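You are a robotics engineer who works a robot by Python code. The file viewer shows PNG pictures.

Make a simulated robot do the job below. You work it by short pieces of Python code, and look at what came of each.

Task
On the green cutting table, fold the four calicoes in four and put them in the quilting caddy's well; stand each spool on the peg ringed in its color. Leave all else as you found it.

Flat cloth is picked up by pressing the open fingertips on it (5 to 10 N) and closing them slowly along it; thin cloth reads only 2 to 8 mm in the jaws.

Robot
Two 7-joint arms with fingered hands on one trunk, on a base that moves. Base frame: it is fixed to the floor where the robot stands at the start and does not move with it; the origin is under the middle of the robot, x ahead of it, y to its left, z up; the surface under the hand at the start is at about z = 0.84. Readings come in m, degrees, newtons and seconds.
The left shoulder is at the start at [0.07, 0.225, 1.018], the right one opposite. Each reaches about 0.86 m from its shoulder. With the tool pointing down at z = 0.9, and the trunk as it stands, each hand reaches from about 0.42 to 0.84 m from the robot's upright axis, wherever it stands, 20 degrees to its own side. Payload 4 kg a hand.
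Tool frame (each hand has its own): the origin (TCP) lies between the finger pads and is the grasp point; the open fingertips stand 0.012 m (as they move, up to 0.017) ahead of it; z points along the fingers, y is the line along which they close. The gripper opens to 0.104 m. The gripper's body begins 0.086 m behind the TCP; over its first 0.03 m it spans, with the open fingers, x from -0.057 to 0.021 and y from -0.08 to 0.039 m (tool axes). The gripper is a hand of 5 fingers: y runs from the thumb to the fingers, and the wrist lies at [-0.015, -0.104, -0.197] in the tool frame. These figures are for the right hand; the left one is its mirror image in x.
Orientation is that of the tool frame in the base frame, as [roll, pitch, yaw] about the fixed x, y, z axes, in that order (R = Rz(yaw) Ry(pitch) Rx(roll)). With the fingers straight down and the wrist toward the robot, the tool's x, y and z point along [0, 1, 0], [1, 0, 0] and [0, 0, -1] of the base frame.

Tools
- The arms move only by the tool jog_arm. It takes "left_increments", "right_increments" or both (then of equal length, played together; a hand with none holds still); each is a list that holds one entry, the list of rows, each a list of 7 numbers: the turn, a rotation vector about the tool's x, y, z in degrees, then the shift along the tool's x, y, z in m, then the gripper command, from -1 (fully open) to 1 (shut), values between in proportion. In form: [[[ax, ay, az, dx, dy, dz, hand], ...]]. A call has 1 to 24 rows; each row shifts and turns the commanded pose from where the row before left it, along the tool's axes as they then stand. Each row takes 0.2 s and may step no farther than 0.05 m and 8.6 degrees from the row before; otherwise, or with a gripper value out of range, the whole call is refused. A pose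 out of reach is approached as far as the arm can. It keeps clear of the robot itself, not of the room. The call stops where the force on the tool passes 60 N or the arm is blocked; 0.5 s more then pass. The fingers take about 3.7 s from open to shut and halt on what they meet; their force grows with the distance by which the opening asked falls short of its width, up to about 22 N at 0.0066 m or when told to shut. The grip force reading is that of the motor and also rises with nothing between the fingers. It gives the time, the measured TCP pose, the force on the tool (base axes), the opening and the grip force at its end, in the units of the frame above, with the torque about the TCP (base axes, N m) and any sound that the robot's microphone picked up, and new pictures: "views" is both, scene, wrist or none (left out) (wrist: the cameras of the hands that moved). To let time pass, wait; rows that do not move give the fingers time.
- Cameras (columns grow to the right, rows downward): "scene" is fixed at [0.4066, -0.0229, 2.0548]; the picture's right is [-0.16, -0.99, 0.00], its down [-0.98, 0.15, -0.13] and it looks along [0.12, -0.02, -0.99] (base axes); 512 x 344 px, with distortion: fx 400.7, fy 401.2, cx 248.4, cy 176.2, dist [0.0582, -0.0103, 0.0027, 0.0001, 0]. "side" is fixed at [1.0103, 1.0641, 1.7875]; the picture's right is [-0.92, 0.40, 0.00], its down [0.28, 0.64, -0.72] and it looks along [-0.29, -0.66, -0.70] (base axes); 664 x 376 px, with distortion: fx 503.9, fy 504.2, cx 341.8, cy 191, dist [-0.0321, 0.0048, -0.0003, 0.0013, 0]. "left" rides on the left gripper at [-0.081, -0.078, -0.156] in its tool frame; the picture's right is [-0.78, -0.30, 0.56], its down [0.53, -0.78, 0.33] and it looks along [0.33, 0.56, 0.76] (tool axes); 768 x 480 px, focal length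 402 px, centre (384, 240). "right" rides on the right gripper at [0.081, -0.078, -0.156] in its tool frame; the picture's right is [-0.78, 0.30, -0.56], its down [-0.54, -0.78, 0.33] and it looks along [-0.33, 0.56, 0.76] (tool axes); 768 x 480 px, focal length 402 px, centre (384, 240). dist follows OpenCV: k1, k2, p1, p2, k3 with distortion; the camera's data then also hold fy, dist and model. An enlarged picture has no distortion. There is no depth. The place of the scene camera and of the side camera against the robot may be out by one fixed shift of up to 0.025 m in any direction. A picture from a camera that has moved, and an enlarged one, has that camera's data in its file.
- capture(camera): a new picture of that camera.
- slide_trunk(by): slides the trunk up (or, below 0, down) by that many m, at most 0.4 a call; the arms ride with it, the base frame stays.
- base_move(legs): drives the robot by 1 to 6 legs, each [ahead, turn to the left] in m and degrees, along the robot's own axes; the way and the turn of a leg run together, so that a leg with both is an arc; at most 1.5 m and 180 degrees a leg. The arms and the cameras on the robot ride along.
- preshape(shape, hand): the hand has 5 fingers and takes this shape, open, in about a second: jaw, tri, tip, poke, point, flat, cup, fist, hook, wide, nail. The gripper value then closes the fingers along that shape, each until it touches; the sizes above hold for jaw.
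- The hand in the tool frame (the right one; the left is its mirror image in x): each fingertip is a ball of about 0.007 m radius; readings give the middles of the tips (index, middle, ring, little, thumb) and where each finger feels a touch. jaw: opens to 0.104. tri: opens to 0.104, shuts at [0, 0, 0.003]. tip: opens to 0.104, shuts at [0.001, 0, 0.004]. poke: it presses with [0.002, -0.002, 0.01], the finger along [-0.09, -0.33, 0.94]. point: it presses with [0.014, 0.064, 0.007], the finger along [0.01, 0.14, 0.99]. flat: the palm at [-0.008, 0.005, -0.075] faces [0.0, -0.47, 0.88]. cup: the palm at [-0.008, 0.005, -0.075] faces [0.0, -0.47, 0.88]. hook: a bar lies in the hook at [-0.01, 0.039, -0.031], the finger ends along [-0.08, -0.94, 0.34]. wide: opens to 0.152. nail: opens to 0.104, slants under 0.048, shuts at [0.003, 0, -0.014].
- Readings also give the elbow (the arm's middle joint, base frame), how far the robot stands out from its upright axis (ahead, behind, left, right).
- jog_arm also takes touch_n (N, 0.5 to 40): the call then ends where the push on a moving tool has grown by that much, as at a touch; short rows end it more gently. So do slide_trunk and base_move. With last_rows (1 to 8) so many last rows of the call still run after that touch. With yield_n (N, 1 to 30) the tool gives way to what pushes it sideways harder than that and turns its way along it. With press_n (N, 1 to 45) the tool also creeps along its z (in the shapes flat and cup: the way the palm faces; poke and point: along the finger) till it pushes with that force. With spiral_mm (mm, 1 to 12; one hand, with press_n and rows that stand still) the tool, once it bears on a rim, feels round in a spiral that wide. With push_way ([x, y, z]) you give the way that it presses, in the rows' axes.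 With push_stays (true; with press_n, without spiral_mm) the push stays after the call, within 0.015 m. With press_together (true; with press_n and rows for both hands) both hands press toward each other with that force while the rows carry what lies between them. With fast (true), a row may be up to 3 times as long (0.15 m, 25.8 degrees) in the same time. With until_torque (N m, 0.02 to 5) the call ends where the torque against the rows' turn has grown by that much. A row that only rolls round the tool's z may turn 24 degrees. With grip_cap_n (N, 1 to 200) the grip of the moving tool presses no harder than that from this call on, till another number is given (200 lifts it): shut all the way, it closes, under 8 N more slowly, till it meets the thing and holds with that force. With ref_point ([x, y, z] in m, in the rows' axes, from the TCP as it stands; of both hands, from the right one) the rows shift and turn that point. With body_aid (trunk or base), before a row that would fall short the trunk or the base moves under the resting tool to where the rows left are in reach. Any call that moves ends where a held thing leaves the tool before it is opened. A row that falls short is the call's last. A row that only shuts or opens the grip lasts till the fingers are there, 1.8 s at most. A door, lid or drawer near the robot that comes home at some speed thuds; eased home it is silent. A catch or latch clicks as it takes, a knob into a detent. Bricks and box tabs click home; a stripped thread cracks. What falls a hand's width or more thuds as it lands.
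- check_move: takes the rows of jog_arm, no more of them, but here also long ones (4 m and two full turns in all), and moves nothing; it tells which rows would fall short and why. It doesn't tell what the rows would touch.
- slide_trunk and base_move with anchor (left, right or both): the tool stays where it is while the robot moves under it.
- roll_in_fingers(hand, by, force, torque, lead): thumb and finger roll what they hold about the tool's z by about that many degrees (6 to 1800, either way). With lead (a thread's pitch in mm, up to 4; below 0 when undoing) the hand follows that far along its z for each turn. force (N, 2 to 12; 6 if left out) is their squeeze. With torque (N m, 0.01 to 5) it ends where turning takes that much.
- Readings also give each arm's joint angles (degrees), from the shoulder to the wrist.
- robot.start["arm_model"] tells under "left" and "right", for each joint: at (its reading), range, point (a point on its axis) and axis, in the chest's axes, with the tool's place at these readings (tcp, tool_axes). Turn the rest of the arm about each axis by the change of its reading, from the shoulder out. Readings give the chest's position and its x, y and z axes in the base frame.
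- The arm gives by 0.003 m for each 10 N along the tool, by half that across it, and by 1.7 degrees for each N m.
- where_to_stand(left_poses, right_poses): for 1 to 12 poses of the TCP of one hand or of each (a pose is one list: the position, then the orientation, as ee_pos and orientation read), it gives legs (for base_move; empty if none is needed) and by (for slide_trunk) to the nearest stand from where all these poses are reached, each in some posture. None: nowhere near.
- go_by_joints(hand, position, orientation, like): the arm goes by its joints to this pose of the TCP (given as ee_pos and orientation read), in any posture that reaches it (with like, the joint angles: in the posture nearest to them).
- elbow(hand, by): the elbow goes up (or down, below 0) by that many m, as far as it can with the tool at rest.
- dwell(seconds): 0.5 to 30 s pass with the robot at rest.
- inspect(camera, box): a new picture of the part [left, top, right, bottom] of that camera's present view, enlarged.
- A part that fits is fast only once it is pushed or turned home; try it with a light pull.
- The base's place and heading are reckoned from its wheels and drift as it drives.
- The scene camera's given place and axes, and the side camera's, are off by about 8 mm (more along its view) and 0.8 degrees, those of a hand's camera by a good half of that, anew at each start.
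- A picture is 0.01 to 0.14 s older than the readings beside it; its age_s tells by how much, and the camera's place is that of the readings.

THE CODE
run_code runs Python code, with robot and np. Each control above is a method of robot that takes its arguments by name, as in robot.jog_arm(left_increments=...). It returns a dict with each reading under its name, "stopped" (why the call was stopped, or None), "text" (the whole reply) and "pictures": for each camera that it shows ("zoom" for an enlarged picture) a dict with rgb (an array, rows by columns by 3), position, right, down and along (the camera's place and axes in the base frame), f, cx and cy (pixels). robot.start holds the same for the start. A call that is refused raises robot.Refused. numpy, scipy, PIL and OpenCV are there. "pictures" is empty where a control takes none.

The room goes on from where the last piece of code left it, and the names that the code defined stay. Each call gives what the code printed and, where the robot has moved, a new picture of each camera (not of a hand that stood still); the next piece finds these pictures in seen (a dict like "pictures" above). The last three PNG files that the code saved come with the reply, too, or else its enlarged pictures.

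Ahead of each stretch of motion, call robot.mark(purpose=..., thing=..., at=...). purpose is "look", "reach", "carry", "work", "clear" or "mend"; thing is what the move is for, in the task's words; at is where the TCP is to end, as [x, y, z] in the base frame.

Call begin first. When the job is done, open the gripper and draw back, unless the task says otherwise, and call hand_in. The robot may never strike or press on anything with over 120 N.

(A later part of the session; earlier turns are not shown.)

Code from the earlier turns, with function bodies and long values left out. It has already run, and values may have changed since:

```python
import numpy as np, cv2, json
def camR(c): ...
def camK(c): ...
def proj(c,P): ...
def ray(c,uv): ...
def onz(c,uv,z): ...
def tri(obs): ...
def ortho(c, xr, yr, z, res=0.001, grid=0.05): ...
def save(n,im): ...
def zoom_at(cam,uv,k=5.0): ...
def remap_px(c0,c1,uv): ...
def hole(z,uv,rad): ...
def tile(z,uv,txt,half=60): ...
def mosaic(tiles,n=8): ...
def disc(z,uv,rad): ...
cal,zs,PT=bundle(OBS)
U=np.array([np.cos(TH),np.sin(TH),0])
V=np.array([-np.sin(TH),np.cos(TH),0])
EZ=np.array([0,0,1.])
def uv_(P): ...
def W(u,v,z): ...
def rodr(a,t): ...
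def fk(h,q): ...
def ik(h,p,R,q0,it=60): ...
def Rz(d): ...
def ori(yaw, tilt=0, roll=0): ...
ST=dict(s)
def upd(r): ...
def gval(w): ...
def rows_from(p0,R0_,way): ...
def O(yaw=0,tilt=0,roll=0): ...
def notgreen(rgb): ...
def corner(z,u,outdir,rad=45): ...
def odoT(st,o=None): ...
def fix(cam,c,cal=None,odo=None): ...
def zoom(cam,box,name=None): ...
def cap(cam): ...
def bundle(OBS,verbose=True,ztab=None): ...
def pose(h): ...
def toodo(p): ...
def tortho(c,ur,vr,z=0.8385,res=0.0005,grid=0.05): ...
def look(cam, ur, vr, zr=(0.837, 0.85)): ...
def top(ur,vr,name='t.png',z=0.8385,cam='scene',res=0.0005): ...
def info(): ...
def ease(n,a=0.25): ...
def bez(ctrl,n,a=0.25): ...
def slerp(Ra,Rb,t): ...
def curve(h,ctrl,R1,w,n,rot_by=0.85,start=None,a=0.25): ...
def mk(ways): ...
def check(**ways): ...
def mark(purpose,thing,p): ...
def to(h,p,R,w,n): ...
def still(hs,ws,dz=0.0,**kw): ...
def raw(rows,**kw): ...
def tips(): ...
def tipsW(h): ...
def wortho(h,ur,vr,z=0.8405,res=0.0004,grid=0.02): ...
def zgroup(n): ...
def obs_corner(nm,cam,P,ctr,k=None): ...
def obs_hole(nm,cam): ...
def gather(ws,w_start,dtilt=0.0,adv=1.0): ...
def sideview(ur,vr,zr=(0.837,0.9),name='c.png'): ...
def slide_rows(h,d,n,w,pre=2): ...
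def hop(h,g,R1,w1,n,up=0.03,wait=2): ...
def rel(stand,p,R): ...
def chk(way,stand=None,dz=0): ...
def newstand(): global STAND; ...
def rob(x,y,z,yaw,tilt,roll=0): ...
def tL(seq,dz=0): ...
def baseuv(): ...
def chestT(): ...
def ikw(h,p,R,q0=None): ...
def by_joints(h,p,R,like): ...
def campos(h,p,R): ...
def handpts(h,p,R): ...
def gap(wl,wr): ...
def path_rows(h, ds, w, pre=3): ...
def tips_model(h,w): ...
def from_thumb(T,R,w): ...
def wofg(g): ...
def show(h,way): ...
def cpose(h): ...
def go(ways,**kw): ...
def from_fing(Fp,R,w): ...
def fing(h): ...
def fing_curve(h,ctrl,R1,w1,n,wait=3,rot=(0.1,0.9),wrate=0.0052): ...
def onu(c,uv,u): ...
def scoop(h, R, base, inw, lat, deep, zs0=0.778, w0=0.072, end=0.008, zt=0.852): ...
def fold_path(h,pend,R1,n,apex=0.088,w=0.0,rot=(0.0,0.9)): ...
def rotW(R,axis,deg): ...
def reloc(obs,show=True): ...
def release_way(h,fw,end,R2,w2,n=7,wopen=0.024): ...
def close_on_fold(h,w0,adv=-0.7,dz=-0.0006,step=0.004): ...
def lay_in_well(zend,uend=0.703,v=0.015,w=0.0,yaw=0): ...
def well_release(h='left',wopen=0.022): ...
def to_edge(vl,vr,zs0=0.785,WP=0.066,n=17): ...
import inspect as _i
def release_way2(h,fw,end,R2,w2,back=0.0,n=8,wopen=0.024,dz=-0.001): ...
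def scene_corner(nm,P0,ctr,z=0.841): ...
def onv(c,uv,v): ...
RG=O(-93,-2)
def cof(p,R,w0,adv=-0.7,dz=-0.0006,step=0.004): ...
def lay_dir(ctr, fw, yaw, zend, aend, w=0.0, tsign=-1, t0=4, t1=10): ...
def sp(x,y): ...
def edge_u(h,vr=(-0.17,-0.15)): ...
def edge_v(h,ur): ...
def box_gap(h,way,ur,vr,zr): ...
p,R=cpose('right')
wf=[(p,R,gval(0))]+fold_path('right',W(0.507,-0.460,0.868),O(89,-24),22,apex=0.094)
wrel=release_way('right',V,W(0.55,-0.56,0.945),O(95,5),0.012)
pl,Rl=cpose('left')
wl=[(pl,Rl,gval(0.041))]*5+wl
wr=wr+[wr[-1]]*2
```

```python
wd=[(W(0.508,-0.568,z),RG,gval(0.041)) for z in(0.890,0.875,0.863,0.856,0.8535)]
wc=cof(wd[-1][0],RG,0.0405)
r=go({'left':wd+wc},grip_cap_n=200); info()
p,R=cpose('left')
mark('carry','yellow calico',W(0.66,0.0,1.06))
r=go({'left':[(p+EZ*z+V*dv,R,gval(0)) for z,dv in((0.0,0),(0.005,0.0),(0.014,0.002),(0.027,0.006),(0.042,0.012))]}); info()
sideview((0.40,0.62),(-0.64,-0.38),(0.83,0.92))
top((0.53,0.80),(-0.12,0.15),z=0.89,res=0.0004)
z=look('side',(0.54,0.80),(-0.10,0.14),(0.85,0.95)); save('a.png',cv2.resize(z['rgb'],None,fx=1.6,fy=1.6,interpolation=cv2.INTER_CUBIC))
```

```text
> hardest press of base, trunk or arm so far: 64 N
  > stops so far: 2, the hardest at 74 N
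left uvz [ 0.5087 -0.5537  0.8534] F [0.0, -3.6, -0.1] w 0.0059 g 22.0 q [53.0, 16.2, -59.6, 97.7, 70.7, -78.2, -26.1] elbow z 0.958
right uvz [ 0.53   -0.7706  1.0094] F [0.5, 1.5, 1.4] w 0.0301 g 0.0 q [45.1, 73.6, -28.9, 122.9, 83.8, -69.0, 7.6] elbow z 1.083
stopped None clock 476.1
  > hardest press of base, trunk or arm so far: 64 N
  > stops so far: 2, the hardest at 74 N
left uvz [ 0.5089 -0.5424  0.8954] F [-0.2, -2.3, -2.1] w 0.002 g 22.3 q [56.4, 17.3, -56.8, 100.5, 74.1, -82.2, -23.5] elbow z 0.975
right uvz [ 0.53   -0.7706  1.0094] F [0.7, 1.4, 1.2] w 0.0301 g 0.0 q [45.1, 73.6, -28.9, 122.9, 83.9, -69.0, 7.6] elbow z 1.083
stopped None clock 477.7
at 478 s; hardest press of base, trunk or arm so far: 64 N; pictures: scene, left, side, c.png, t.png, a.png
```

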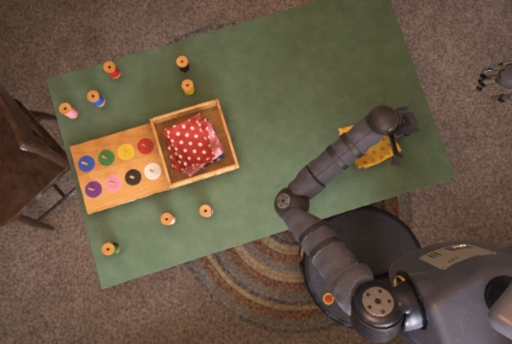

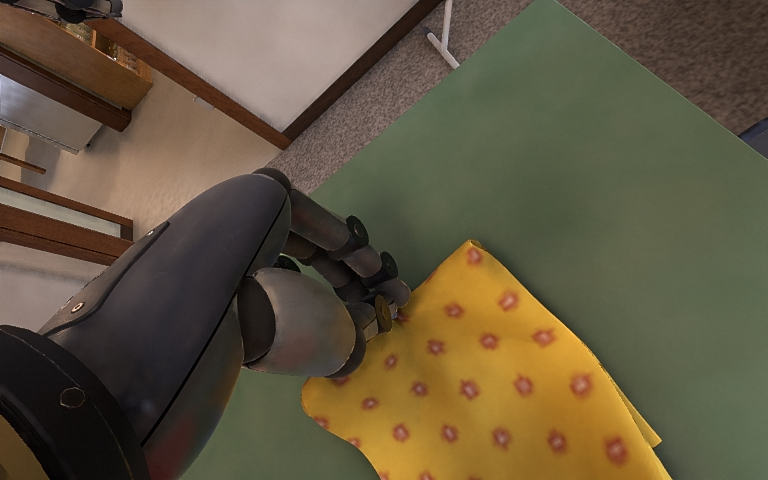

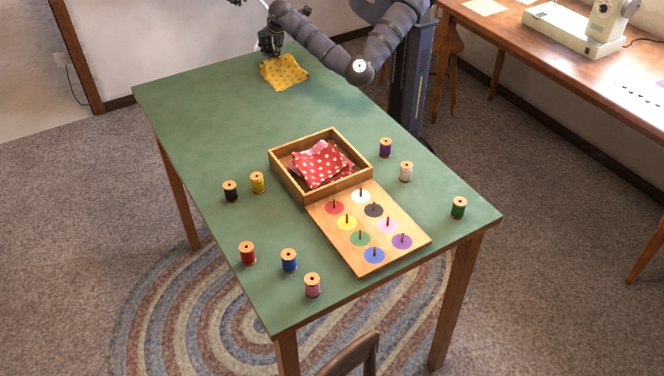

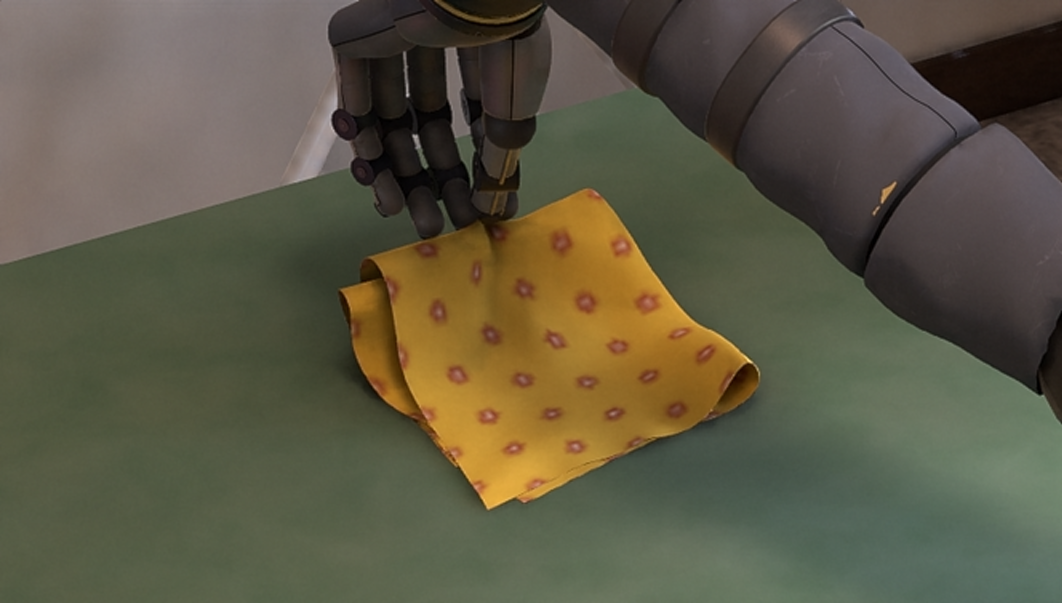

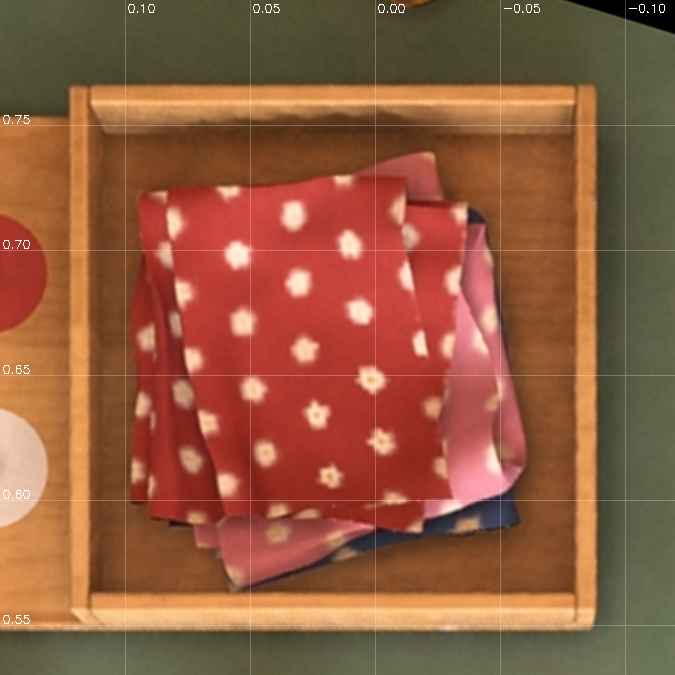

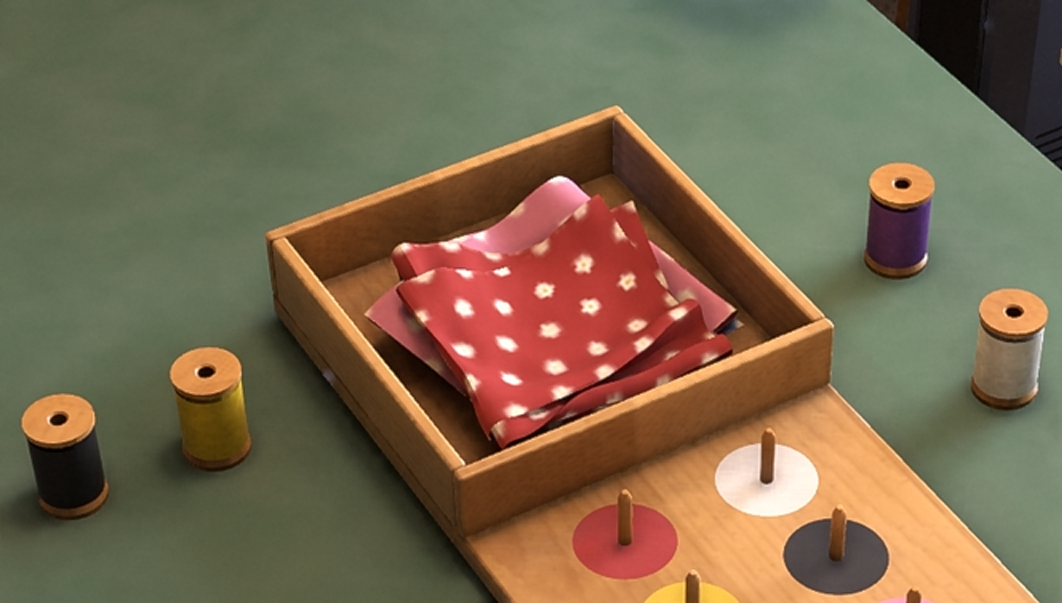

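```python
mark('mend','yellow calico',W(0.508,-0.566,0.856))
wl=[(W(0.508,v,z),RG,gval(0)) for v,z in((-0.548,0.887),(-0.556,0.876),(-0.563,0.866),(-0.568,0.859))]+[(W(0.508,-0.569,0.859),RG,gval(0.02))]*2+[(W(0.508,v,z),RG,gval(0.046)) for v,z in((-0.569,0.864),(-0.568,0.872),(-0.566,0.877),(-0.564,0.878),(-0.564,0.878))]
r=go({'left':wl}); info()
save('a.png',wortho('left',(0.40,0.62),(-0.66,-0.42),z=0.848))
sideview((0.40,0.62),(-0.64,-0.38),(0.83,0.92))
```

```text
> hardest press of base, trunk or arm so far: 64 N
  > stops so far: 2, the hardest at 74 N
left uvz [ 0.508  -0.5635  0.8775] F [-0.2, -2.7, -1.8] w 0.0442 g 0.0 q [55.3, 14.6, -58.9, 98.2, 71.2, -80.0, -23.6] elbow z 0.967
right uvz [ 0.5301 -0.7705  1.0094] F [0.8, 1.6, 1.2] w 0.0301 g 0.0 q [45.1, 73.6, -28.9, 122.9, 83.9, -69.0, 7.6] elbow z 1.083
stopped None clock 480.4
at 480 s; hardest press of base, trunk or arm so far: 64 N; pictures: scene, left, side, a.png, c.png
```

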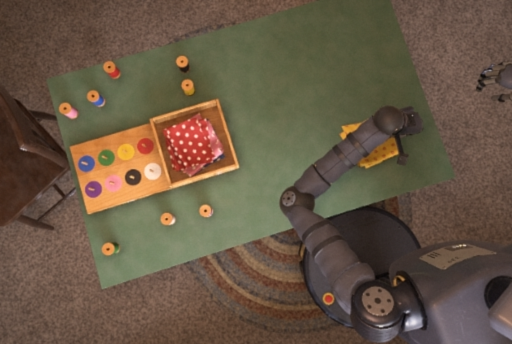

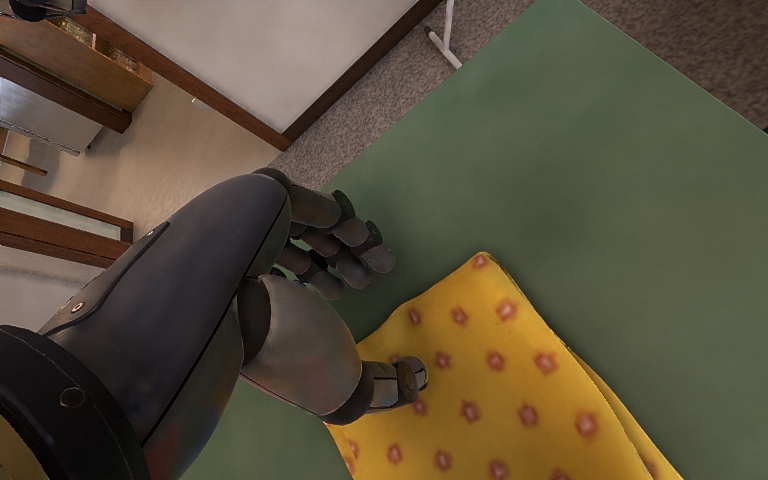

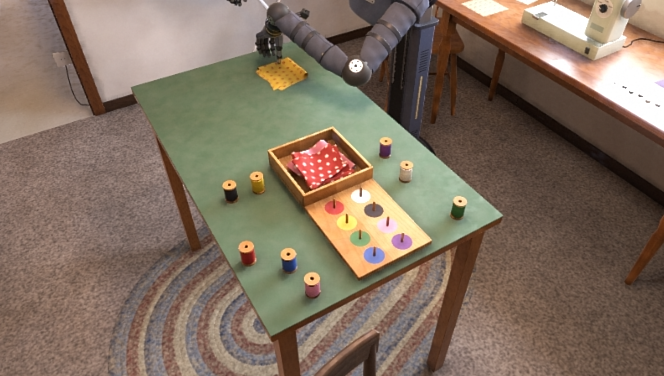

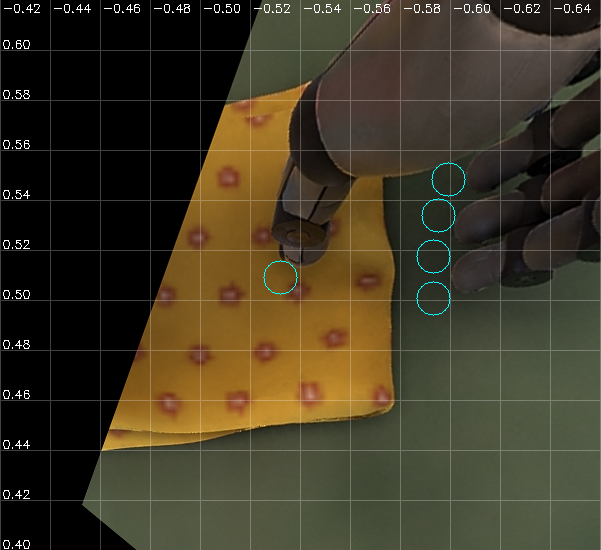

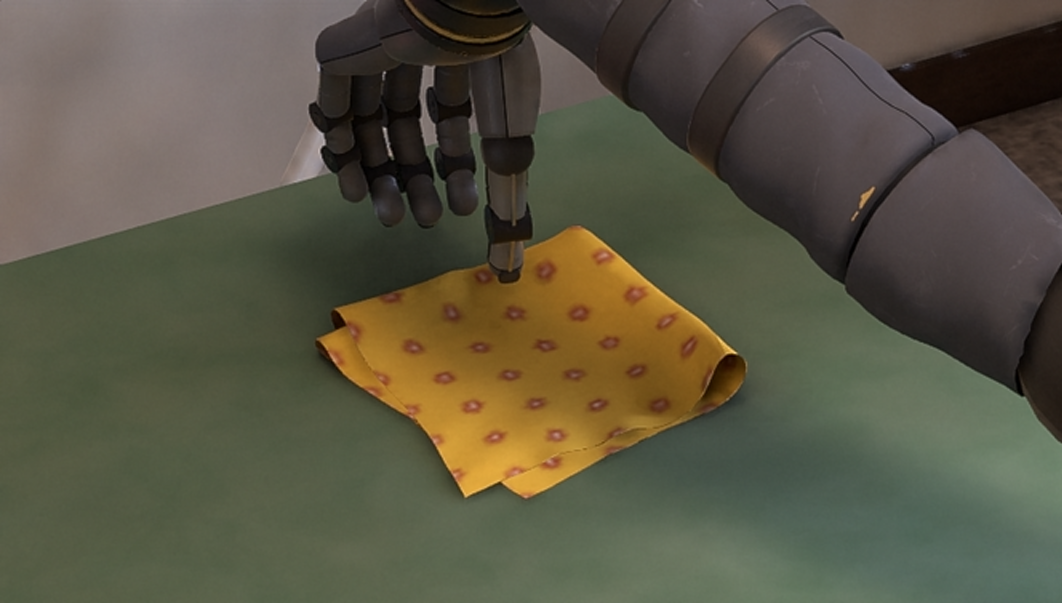

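```python
RG0=O(-92,0)
wd=[(W(0.511,-0.5635,z),RG0,gval(0.046)) for z in(0.868,0.859,0.854,0.8523)]
wc=cof(wd[-1][0],RG0,0.045,adv=-0.65,dz=-0.0003)
mark('reach','yellow calico',wd[-1][0])
r=go({'left':wd+wc}); info()
p,R=cpose('left')
mark('carry','yellow calico',W(0.66,0.0,1.06))
r=go({'left':[(p+EZ*z+V*dv,R,gval(0)) for z,dv in((0.0,0),(0.005,0.0),(0.014,0.002),(0.027,0.006),(0.042,0.012))]}); info()
sideview((0.40,0.62),(-0.64,-0.38),(0.83,0.92))
```

```text
> hardest press of base, trunk or arm so far: 64 N
  > stops so far: 2, the hardest at 74 N
left uvz [ 0.5121 -0.5493  0.8528] F [0.6, -3.8, -0.2] w 0.0064 g 22.4 q [51.7, 17.5, -58.1, 98.0, 71.5, -76.7, -27.2] elbow z 0.953
right uvz [ 0.5299 -0.7706  1.0097] F [0.8, 1.7, 1.3] w 0.0301 g 0.1 q [45.1, 73.6, -28.9, 122.9, 83.9, -69.0, 7.6] elbow z 1.083
stopped None clock 484.3
  > hardest press of base, trunk or arm so far: 64 N
  > stops so far: 2, the hardest at 74 N
left uvz [ 0.5115 -0.5369  0.8947] F [1.6, -3.1, -1.2] w 0.0031 g 21.9 q [55.0, 18.8, -55.5, 101.1, 74.8, -80.7, -24.5] elbow z 0.97
right uvz [ 0.53   -0.7704  1.0098] F [0.8, 1.6, 1.3] w 0.0301 g 0.0 q [45.1, 73.6, -28.9, 122.9, 83.9, -69.0, 7.6] elbow z 1.083
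stopped None clock 485.8
at 486 s; hardest press of base, trunk or arm so far: 64 N; pictures: scene, left, side, c.png
```

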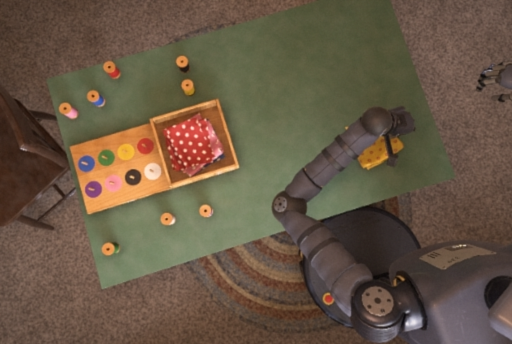

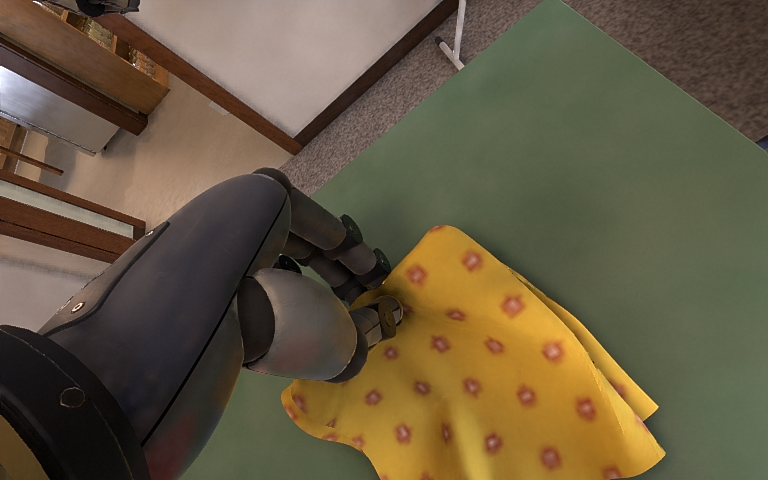

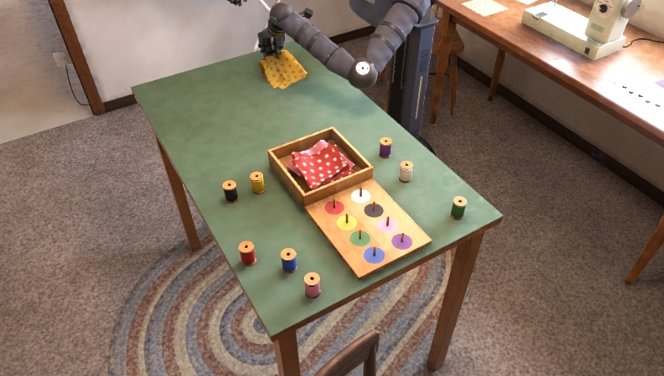

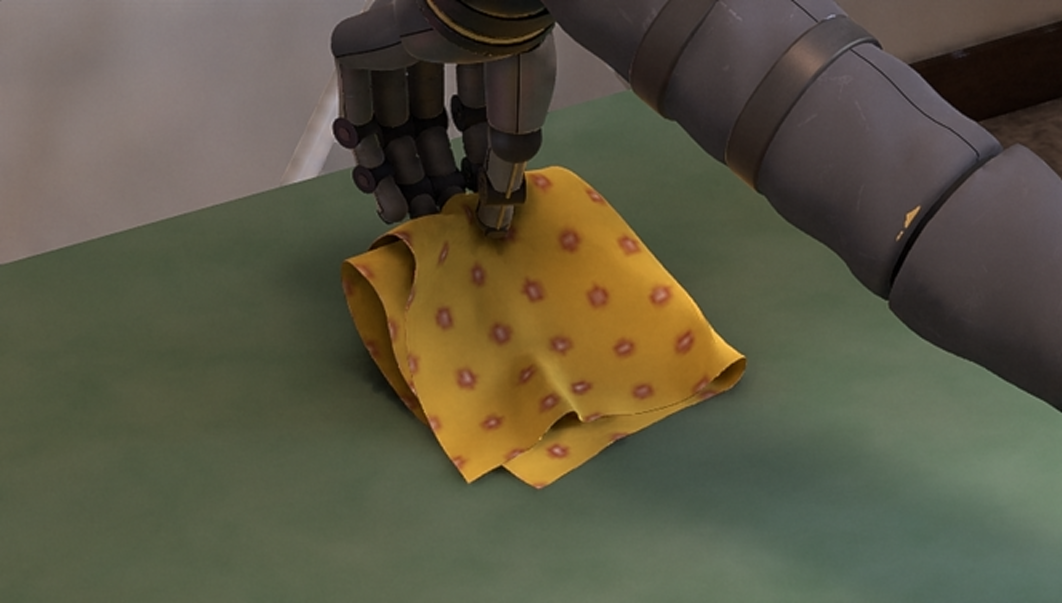

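```python
wl=curve('left',[W(0.511,-0.515,0.96),W(0.512,-0.46,1.005)],O(-80,-2),0.0,9,rot_by=1.0,a=0.2)
r=go({'left':wl}); info()
sideview((0.42,0.60),(-0.54,-0.38),(0.85,1.02))
```

```text
> hardest press of base, trunk or arm so far: 64 N
  > stops so far: 2, the hardest at 74 N
left uvz [ 0.5123 -0.4601  1.0048] F [-1.2, -1.1, -5.2] w 0.0029 g 22.0 q [63.8, 27.6, -45.8, 110.9, 81.9, -91.3, -8.4] elbow z 1.023
right uvz [ 0.5299 -0.7706  1.0096] F [0.6, 1.6, 1.1] w 0.0301 g 0.2 q [45.1, 73.6, -28.9, 122.9, 83.9, -69.0, 7.6] elbow z 1.083
stopped None clock 488.1
at 488 s; hardest press of base, trunk or arm so far: 64 N; pictures: scene, left, side, c.png
```

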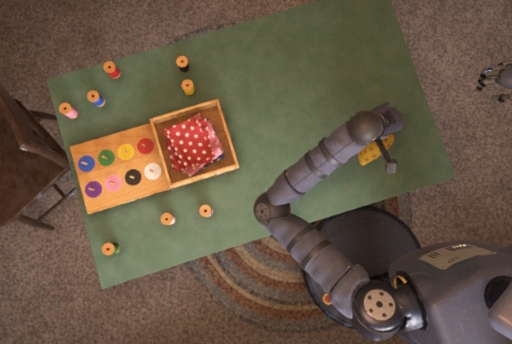

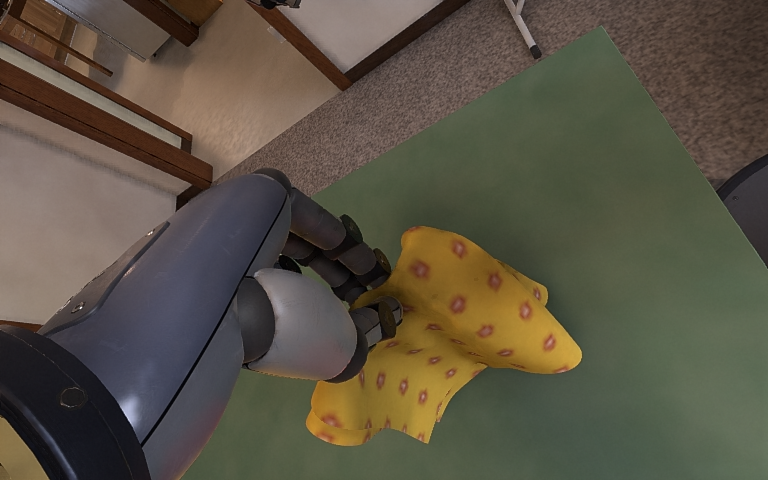

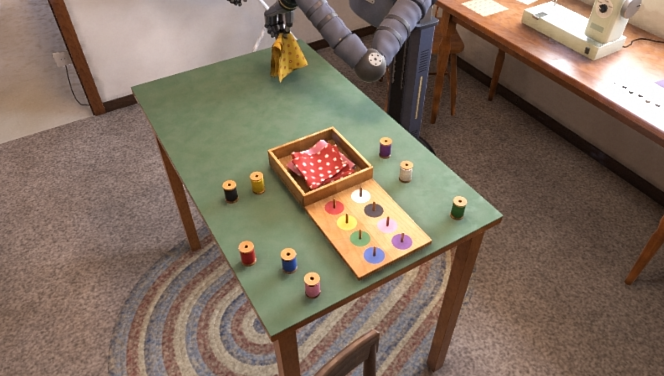

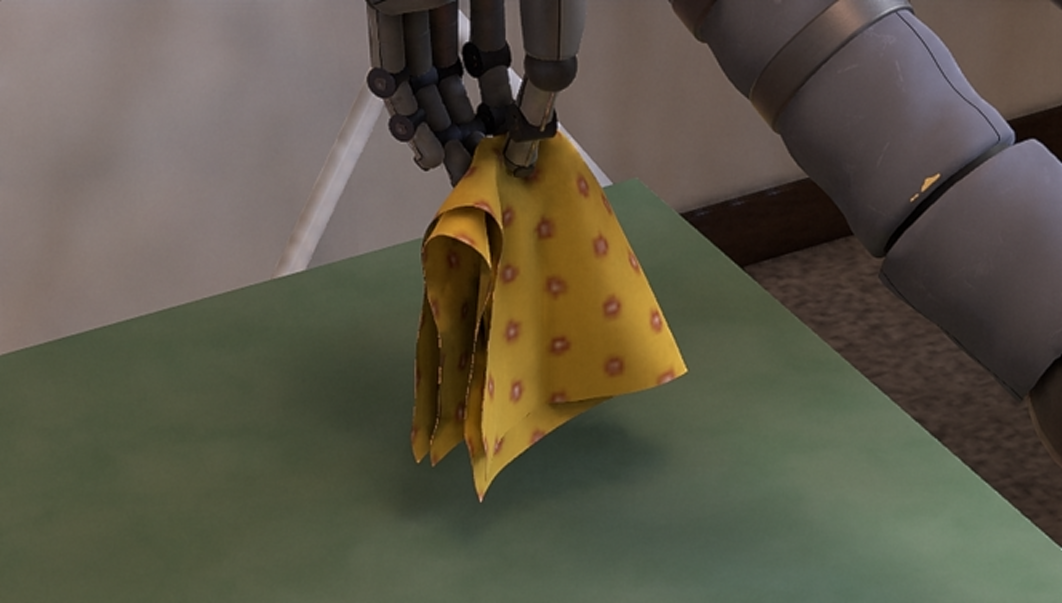

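```python
wl=curve('left',[W(0.515,-0.38,1.06),W(0.53,-0.15,1.06),W(0.535,-0.01,1.06),W(0.548,-0.003,1.05)],O(0,-4),0.0,20,a=0.2)
prof=[(0.553,1.040,-5),(0.560,1.026,-5),(0.570,1.010,-6),(0.585,0.994,-7),(0.603,0.980,-8),(0.623,0.967,-9),(0.643,0.955,-10),(0.662,0.944,-11),(0.680,0.934,-12),(0.696,0.925,-12),(0.710,0.917,-12),(0.720,0.911,-12),(0.724,0.908,-12)]
w2=[(W(u,-0.003,z),O(0,t),gval(0)) for u,z,t in prof]
if check(left=wl):
    mark('carry','yellow calico',w2[-1][0])
    r=go({'left':wl}); info(); print(uv_(np.array(ST['left_elbow'])))
    if check(left=w2):
        r=go({'left':w2[:7]}); info()
        sideview((0.52,0.78),(-0.10,0.14),(0.85,0.98))
```

```text
left_increments 20 max step 0.0273 4.71
every row is in reach
  > hardest press of base, trunk or arm so far: 64 N
  > stops so far: 2, the hardest at 74 N
left uvz [ 0.5486 -0.0028  1.0494] F [0.3, -2.1, 0.7] w 0.0026 g 22.0 q [44.7, 82.0, -20.4, 98.9, 81.0, -82.9, 11.5] elbow z 1.119
right uvz [ 0.5303 -0.7702  1.0096] F [0.8, 1.7, 1.2] w 0.0301 g 0.0 q [45.1, 73.6, -28.9, 122.9, 83.9, -69.0, 7.6] elbow z 1.083
stopped None clock 493.5
[0.173  0.0467]
left_increments 13 max step 0.0239 1.0
every row is in reach
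  > hardest press of base, trunk or arm so far: 64 N
  > stops so far: 2, the hardest at 74 N
left uvz [ 0.6436 -0.0023  0.9556] F [-0.8, -2.4, -2.3] w 0.0026 g 22.5 q [55.9, 60.4, -32.5, 76.6, 64.7, -83.9, 3.5] elbow z 1.06
right uvz [ 0.5299 -0.7704  1.0098] F [1.1, 0.9, 1.4] w 0.0301 g 0.1 q [45.3, 73.6, -28.8, 122.8, 83.9, -69.2, 7.6] elbow z 1.082
stopped None clock 496.2
at 496 s; hardest press of base, trunk or arm so far: 64 N; pictures: scene, left, side, c.png
```

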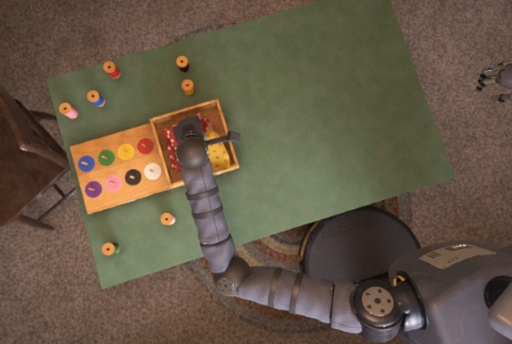

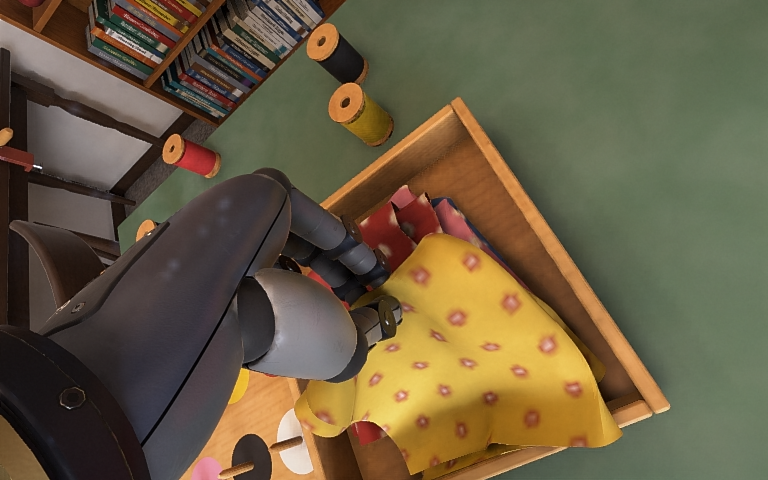

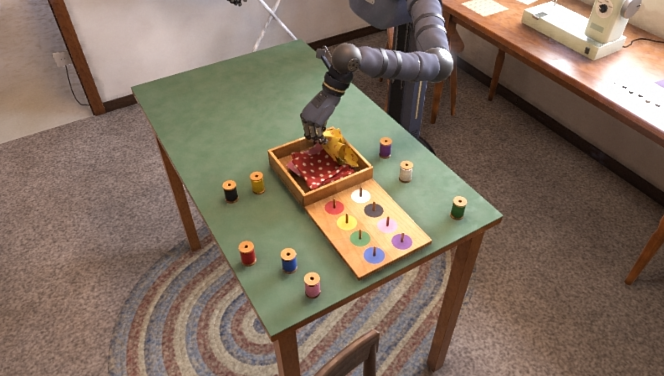

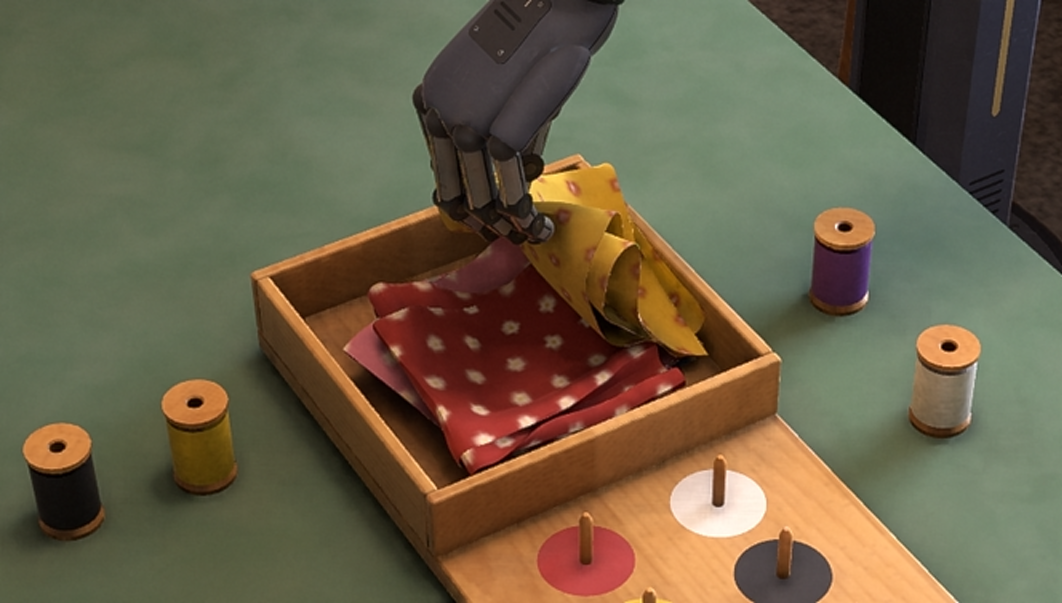

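```python
r=go({'left':w2[7:]}); info()
sideview((0.54,0.80),(-0.10,0.14),(0.85,0.95))
save('a.png',wortho('left',(0.54,0.80),(-0.11,0.14),z=0.895))
```

```text
> hardest press of base, trunk or arm so far: 64 N
  > stops so far: 2, the hardest at 74 N
left uvz [ 0.7238 -0.003   0.9077] F [-1.2, -2.2, 0.4] w 0.0026 g 21.9 q [67.9, 43.4, -38.0, 45.7, 56.5, -78.2, -9.1] elbow z 1.063
right uvz [ 0.5301 -0.7704  1.0097] F [0.9, 0.5, 1.1] w 0.0301 g 0.0 q [45.3, 73.6, -28.8, 122.8, 83.9, -69.2, 7.6] elbow z 1.082
stopped None clock 498.2
at 498 s; hardest press of base, trunk or arm so far: 64 N; pictures: scene, left, side, c.png, a.png
```

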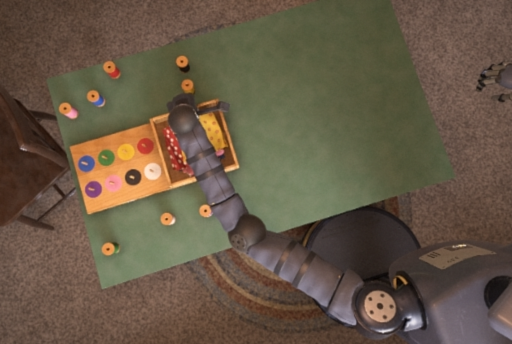

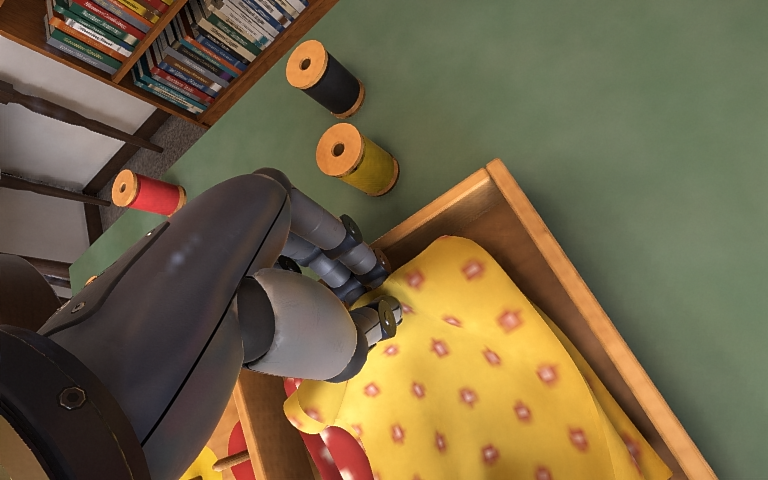

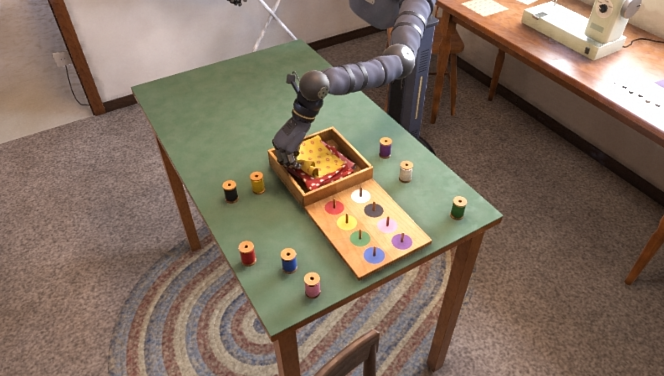

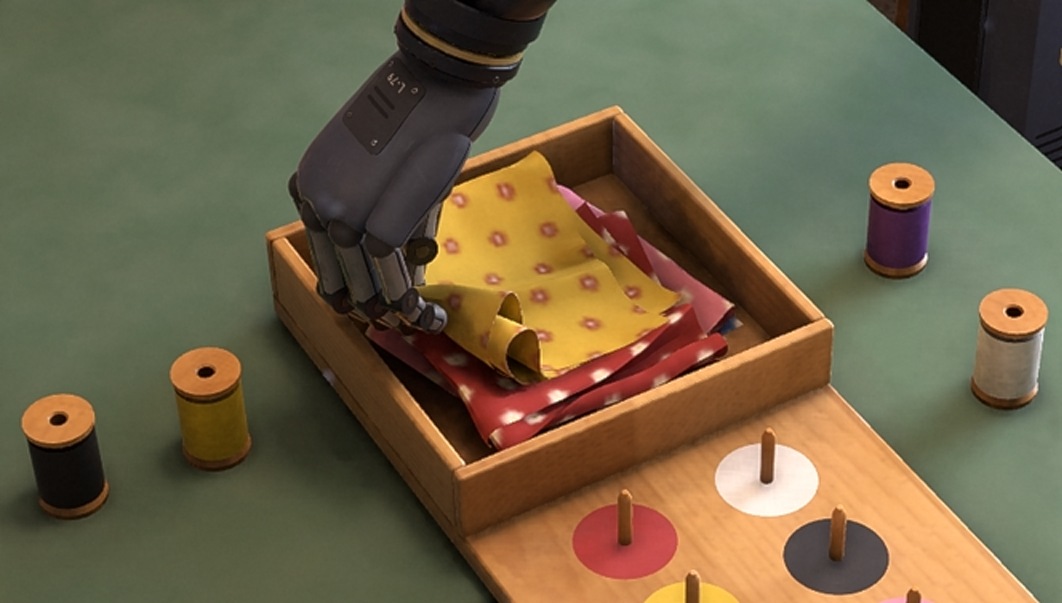

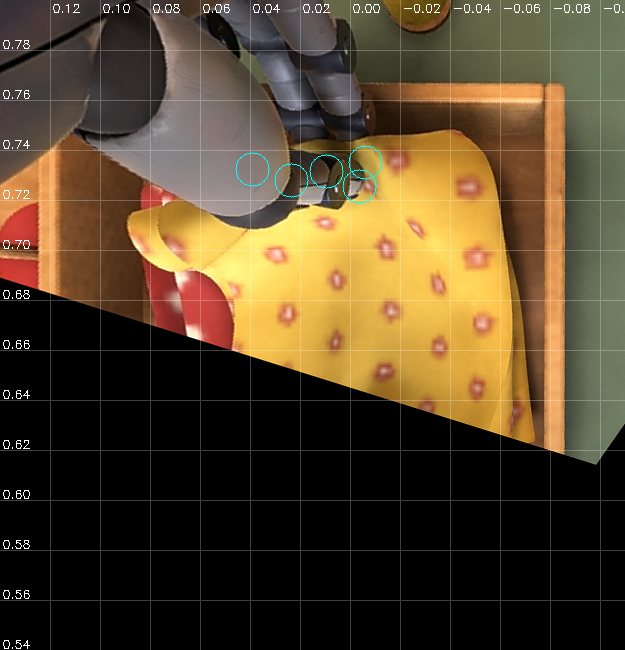

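```python
p,R=cpose('left'); wo=0.024
wrel=[(p-EZ*0.001,R,gval(wo))]*3+[(p+U*a+EZ*b+V*c_,rotW(R,V,-t),gval(wo)) for a,b,c_,t in((0.001,0.004,0.002,1),(0.005,0.011,0.006,3),(0.010,0.021,0.011,6),(0.012,0.036,0.015,9),(0.010,0.052,0.018,11))]
mark('clear','yellow calico',wrel[-1][0])
r=go({'left':wrel}); info()
sideview((0.54,0.80),(-0.10,0.14),(0.85,0.95))
save('a.png',wortho('left',(0.54,0.80),(-0.11,0.14),z=0.90))
```

```text
> hardest press of base, trunk or arm so far: 64 N
  > stops so far: 2, the hardest at 74 N
left uvz [0.7327 0.0145 0.9605] F [1.1, -1.9, -3.4] w 0.0255 g 0.0 q [65.6, 48.9, -33.1, 55.0, 58.6, -73.9, -8.0] elbow z 1.065
right uvz [ 0.53   -0.7704  1.0097] F [1.5, 0.7, 1.0] w 0.0301 g 0.0 q [45.3, 73.6, -28.8, 122.8, 83.9, -69.2, 7.6] elbow z 1.082
stopped None clock 500.4
at 500 s; hardest press of base, trunk or arm so far: 64 N; pictures: scene, left, side, c.png, a.png
```

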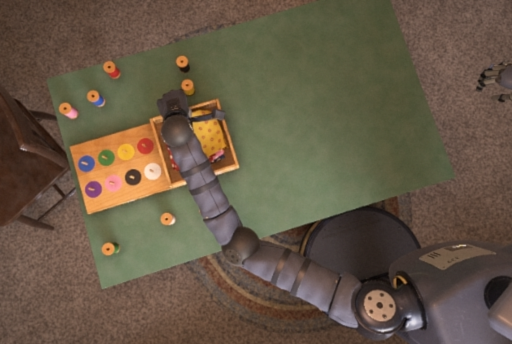

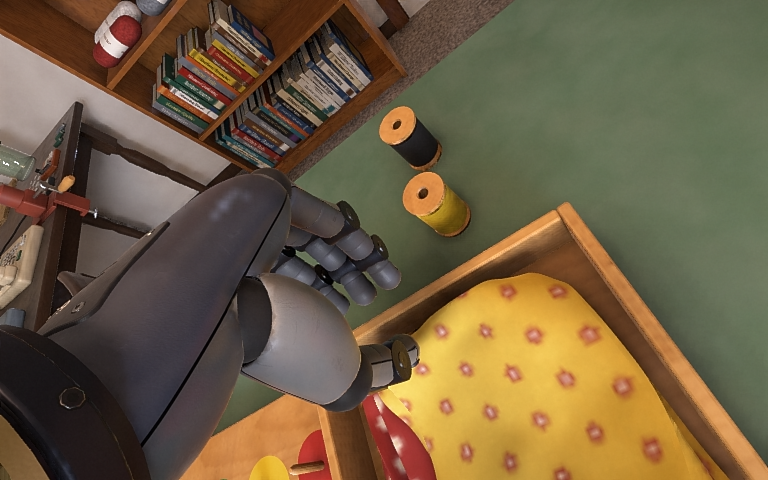

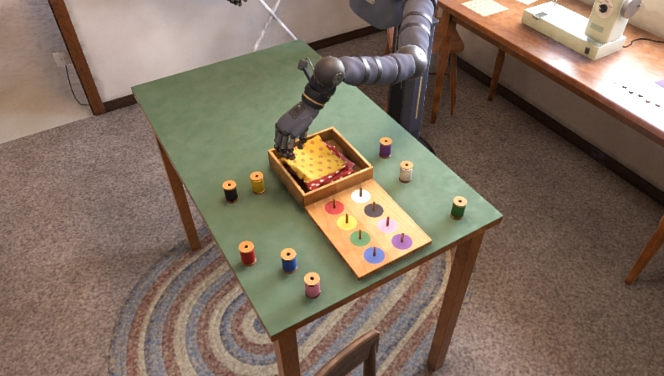

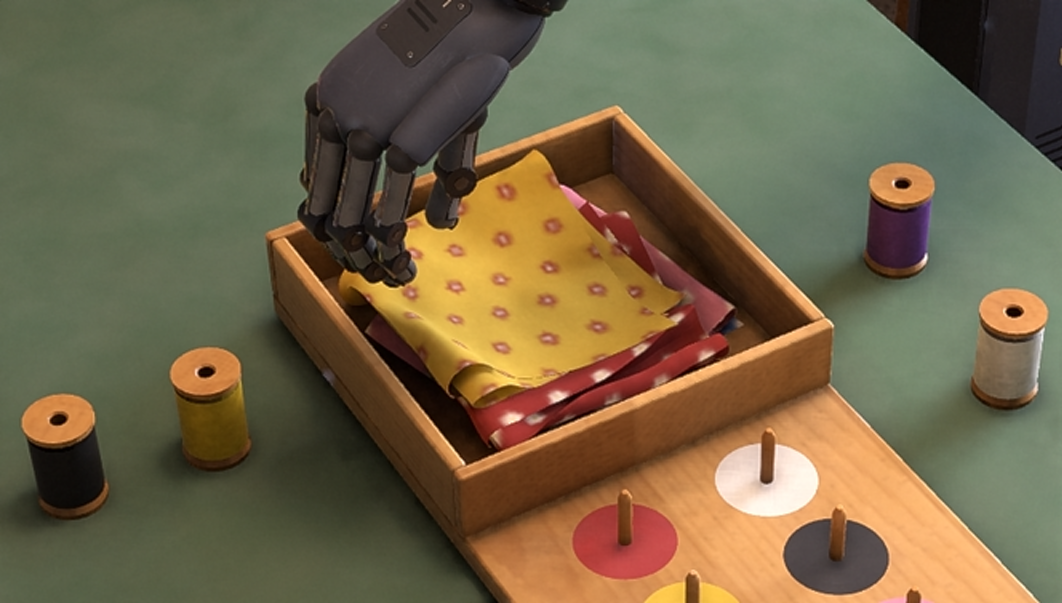

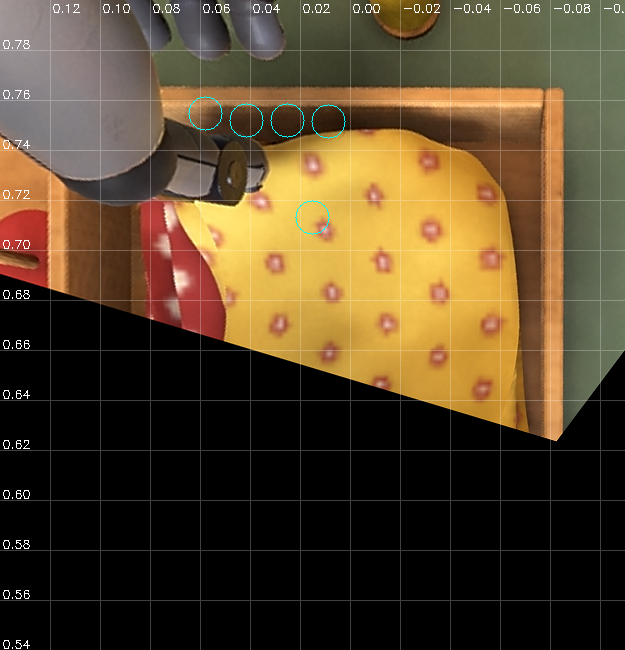

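```python
c=look('side',(0.54,0.80),(-0.10,0.14),(0.85,0.95)); cl=fix('left',cap('left'))
Ls=[(508,291),(557,291),(441,333),(485,331),(534,335),(589,335),(423,369),(466,369),(513,373),(566,379),(623,387),(447,406),(491,412),(540,420),(595,432),(652,449),(467,452),(510,462)]
Ss=[(507,191),(503,240),(456,251),(551,226),(549,268),(501,277),(454,286),(411,293),(546,301),(500,312),(456,320),(597,290),(597,326),(548,339),(502,348),(634,293),(412,322),(415,348),(553,184),(610,238)]
for a in Ls:
    res=[]
    for b in Ss:
        P,e=tri([(cl,a),(c,sp(*b))]); res.append((np.abs(e[1]).max(),P,b))
    res=[x for x in res if 0.87<x[1][2]<0.935 and x[0]<2.5]
    print(a,[(round(x[0],1),np.r_[uv_(x[1]),x[1][2]].round(3).tolist(),x[2]) for x in sorted(res,key=lambda x:x[0])[:2]])
save('a.png',cap('right')['rgb'])
```

```text
(508, 291) []
(557, 291) []
(441, 333) [(np.float64(0.2), [0.733, 0.016, 0.9], (412, 322)), (np.float64(0.7), [0.729, 0.011, 0.913], (411, 293))]
(485, 331) [(np.float64(1.1), [0.722, -0.008, 0.896], (411, 293)), (np.float64(2.1), [0.726, -0.004, 0.882], (412, 322))]
(534, 335) [(np.float64(0.9), [0.713, -0.028, 0.877], (411, 293))]
(589, 335) []
(423, 369) [(np.float64(0.2), [0.713, 0.025, 0.921], (454, 286)), (np.float64(0.2), [0.717, 0.032, 0.906], (456, 320))]
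(466, 369) [(np.float64(0.9), [0.706, 0.008, 0.905], (454, 286)), (np.float64(1.4), [0.71, 0.014, 0.889], (456, 320))]
(513, 373) [(np.float64(0.7), [0.697, -0.01, 0.888], (454, 286)), (np.float64(1.5), [0.693, -0.014, 0.906], (456, 251))]
(566, 379) [(np.float64(0.9), [0.683, -0.034, 0.888], (456, 251))]
(623, 387) []
(447, 406) [(np.float64(1.5), [0.697, 0.038, 0.882], (502, 348)), (np.float64(1.9), [0.694, 0.03, 0.899], (500, 312))]
(491, 412) [(np.float64(1.1), [0.684, 0.013, 0.882], (500, 312))]
(540, 420) [(np.float64(1.3), [0.671, -0.01, 0.882], (501, 277))]
(595, 432) [(np.float64(1.1), [0.657, -0.033, 0.884], (503, 240))]
(652, 449) [(np.float64(1.3), [0.643, -0.052, 0.897], (507, 191))]
(467, 452) [(np.float64(1.0), [0.671, 0.038, 0.877], (548, 339))]
(510, 462) [(np.float64(0.7), [0.659, 0.016, 0.879], (546, 301))]
at 500 s; hardest press of base, trunk or arm so far: 64 N; pictures: a.png
```

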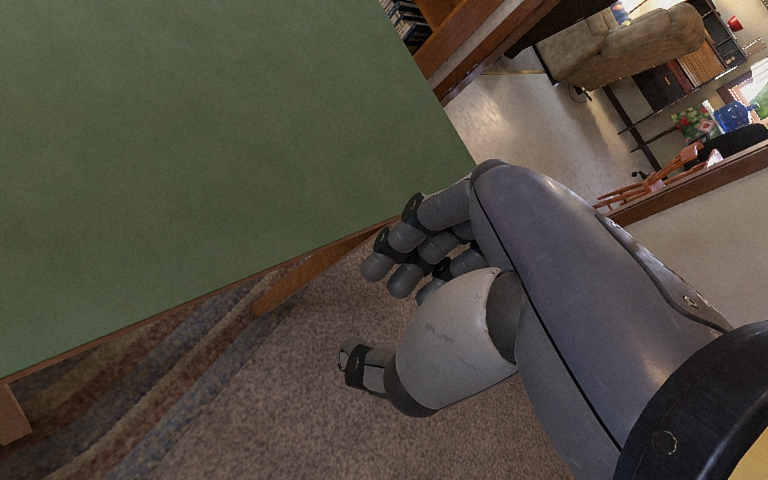

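```python
am=robot.start['arm_model']['left']; print(type(am), am.keys() if hasattr(am,'keys') else len(am))
import json; print(json.dumps(am,default=lambda x:np.round(x,3).tolist())[:1800])
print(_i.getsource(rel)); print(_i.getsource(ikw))
print(ST['stands out'] if 'stands out' in ST else [k for k in ST])
for n in ['black','yellow','red','blue','pink','green','white','purple']: print(n,np.r_[uv_(PT['h_'+n]),PT['h_'+n][2]].round(4),np.r_[uv_(PT['d_'+n]),PT['d_'+n][2]].round(4))
c0=fix('scene',cap('scene')); save('a.png',tortho(c0,(-0.75,1.1),(-1.2,1.0),0.0,0.0025,0.1))
save('b.png',cv2.resize(cap('side')['rgb'],None,fx=1.6,fy=1.6,interpolation=cv2.INTER_CUBIC))
```

```text
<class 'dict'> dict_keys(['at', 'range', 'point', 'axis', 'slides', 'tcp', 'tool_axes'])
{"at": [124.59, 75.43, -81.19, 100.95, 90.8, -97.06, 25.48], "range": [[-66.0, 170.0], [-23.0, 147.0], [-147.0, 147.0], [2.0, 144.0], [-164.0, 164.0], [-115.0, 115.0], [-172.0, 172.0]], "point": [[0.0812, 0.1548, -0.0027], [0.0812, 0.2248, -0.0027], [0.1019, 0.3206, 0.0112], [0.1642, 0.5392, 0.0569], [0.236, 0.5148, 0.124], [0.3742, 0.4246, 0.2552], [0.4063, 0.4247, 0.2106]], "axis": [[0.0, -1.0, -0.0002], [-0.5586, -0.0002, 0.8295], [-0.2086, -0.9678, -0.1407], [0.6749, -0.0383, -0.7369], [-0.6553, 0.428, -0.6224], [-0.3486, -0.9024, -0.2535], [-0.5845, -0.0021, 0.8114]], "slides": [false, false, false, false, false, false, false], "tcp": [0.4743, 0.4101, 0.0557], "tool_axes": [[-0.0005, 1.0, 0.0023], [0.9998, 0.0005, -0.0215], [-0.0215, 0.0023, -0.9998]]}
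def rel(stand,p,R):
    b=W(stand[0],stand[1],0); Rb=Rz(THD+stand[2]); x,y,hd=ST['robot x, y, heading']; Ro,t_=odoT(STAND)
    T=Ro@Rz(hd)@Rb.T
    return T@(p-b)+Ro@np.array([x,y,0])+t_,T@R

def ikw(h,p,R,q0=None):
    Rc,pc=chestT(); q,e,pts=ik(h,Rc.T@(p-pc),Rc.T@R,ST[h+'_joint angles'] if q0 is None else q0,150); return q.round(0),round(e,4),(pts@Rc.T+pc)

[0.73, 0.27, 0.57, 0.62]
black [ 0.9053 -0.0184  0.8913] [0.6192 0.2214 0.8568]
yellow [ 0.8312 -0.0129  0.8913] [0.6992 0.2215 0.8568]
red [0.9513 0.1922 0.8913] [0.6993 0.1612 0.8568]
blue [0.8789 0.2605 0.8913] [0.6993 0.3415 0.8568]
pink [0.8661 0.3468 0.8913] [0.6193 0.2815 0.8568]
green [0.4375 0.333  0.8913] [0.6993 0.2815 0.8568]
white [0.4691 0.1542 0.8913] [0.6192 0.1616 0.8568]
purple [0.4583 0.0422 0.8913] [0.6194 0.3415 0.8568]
at 500 s; hardest press of base, trunk or arm so far: 64 N; pictures: a.png, b.png
```

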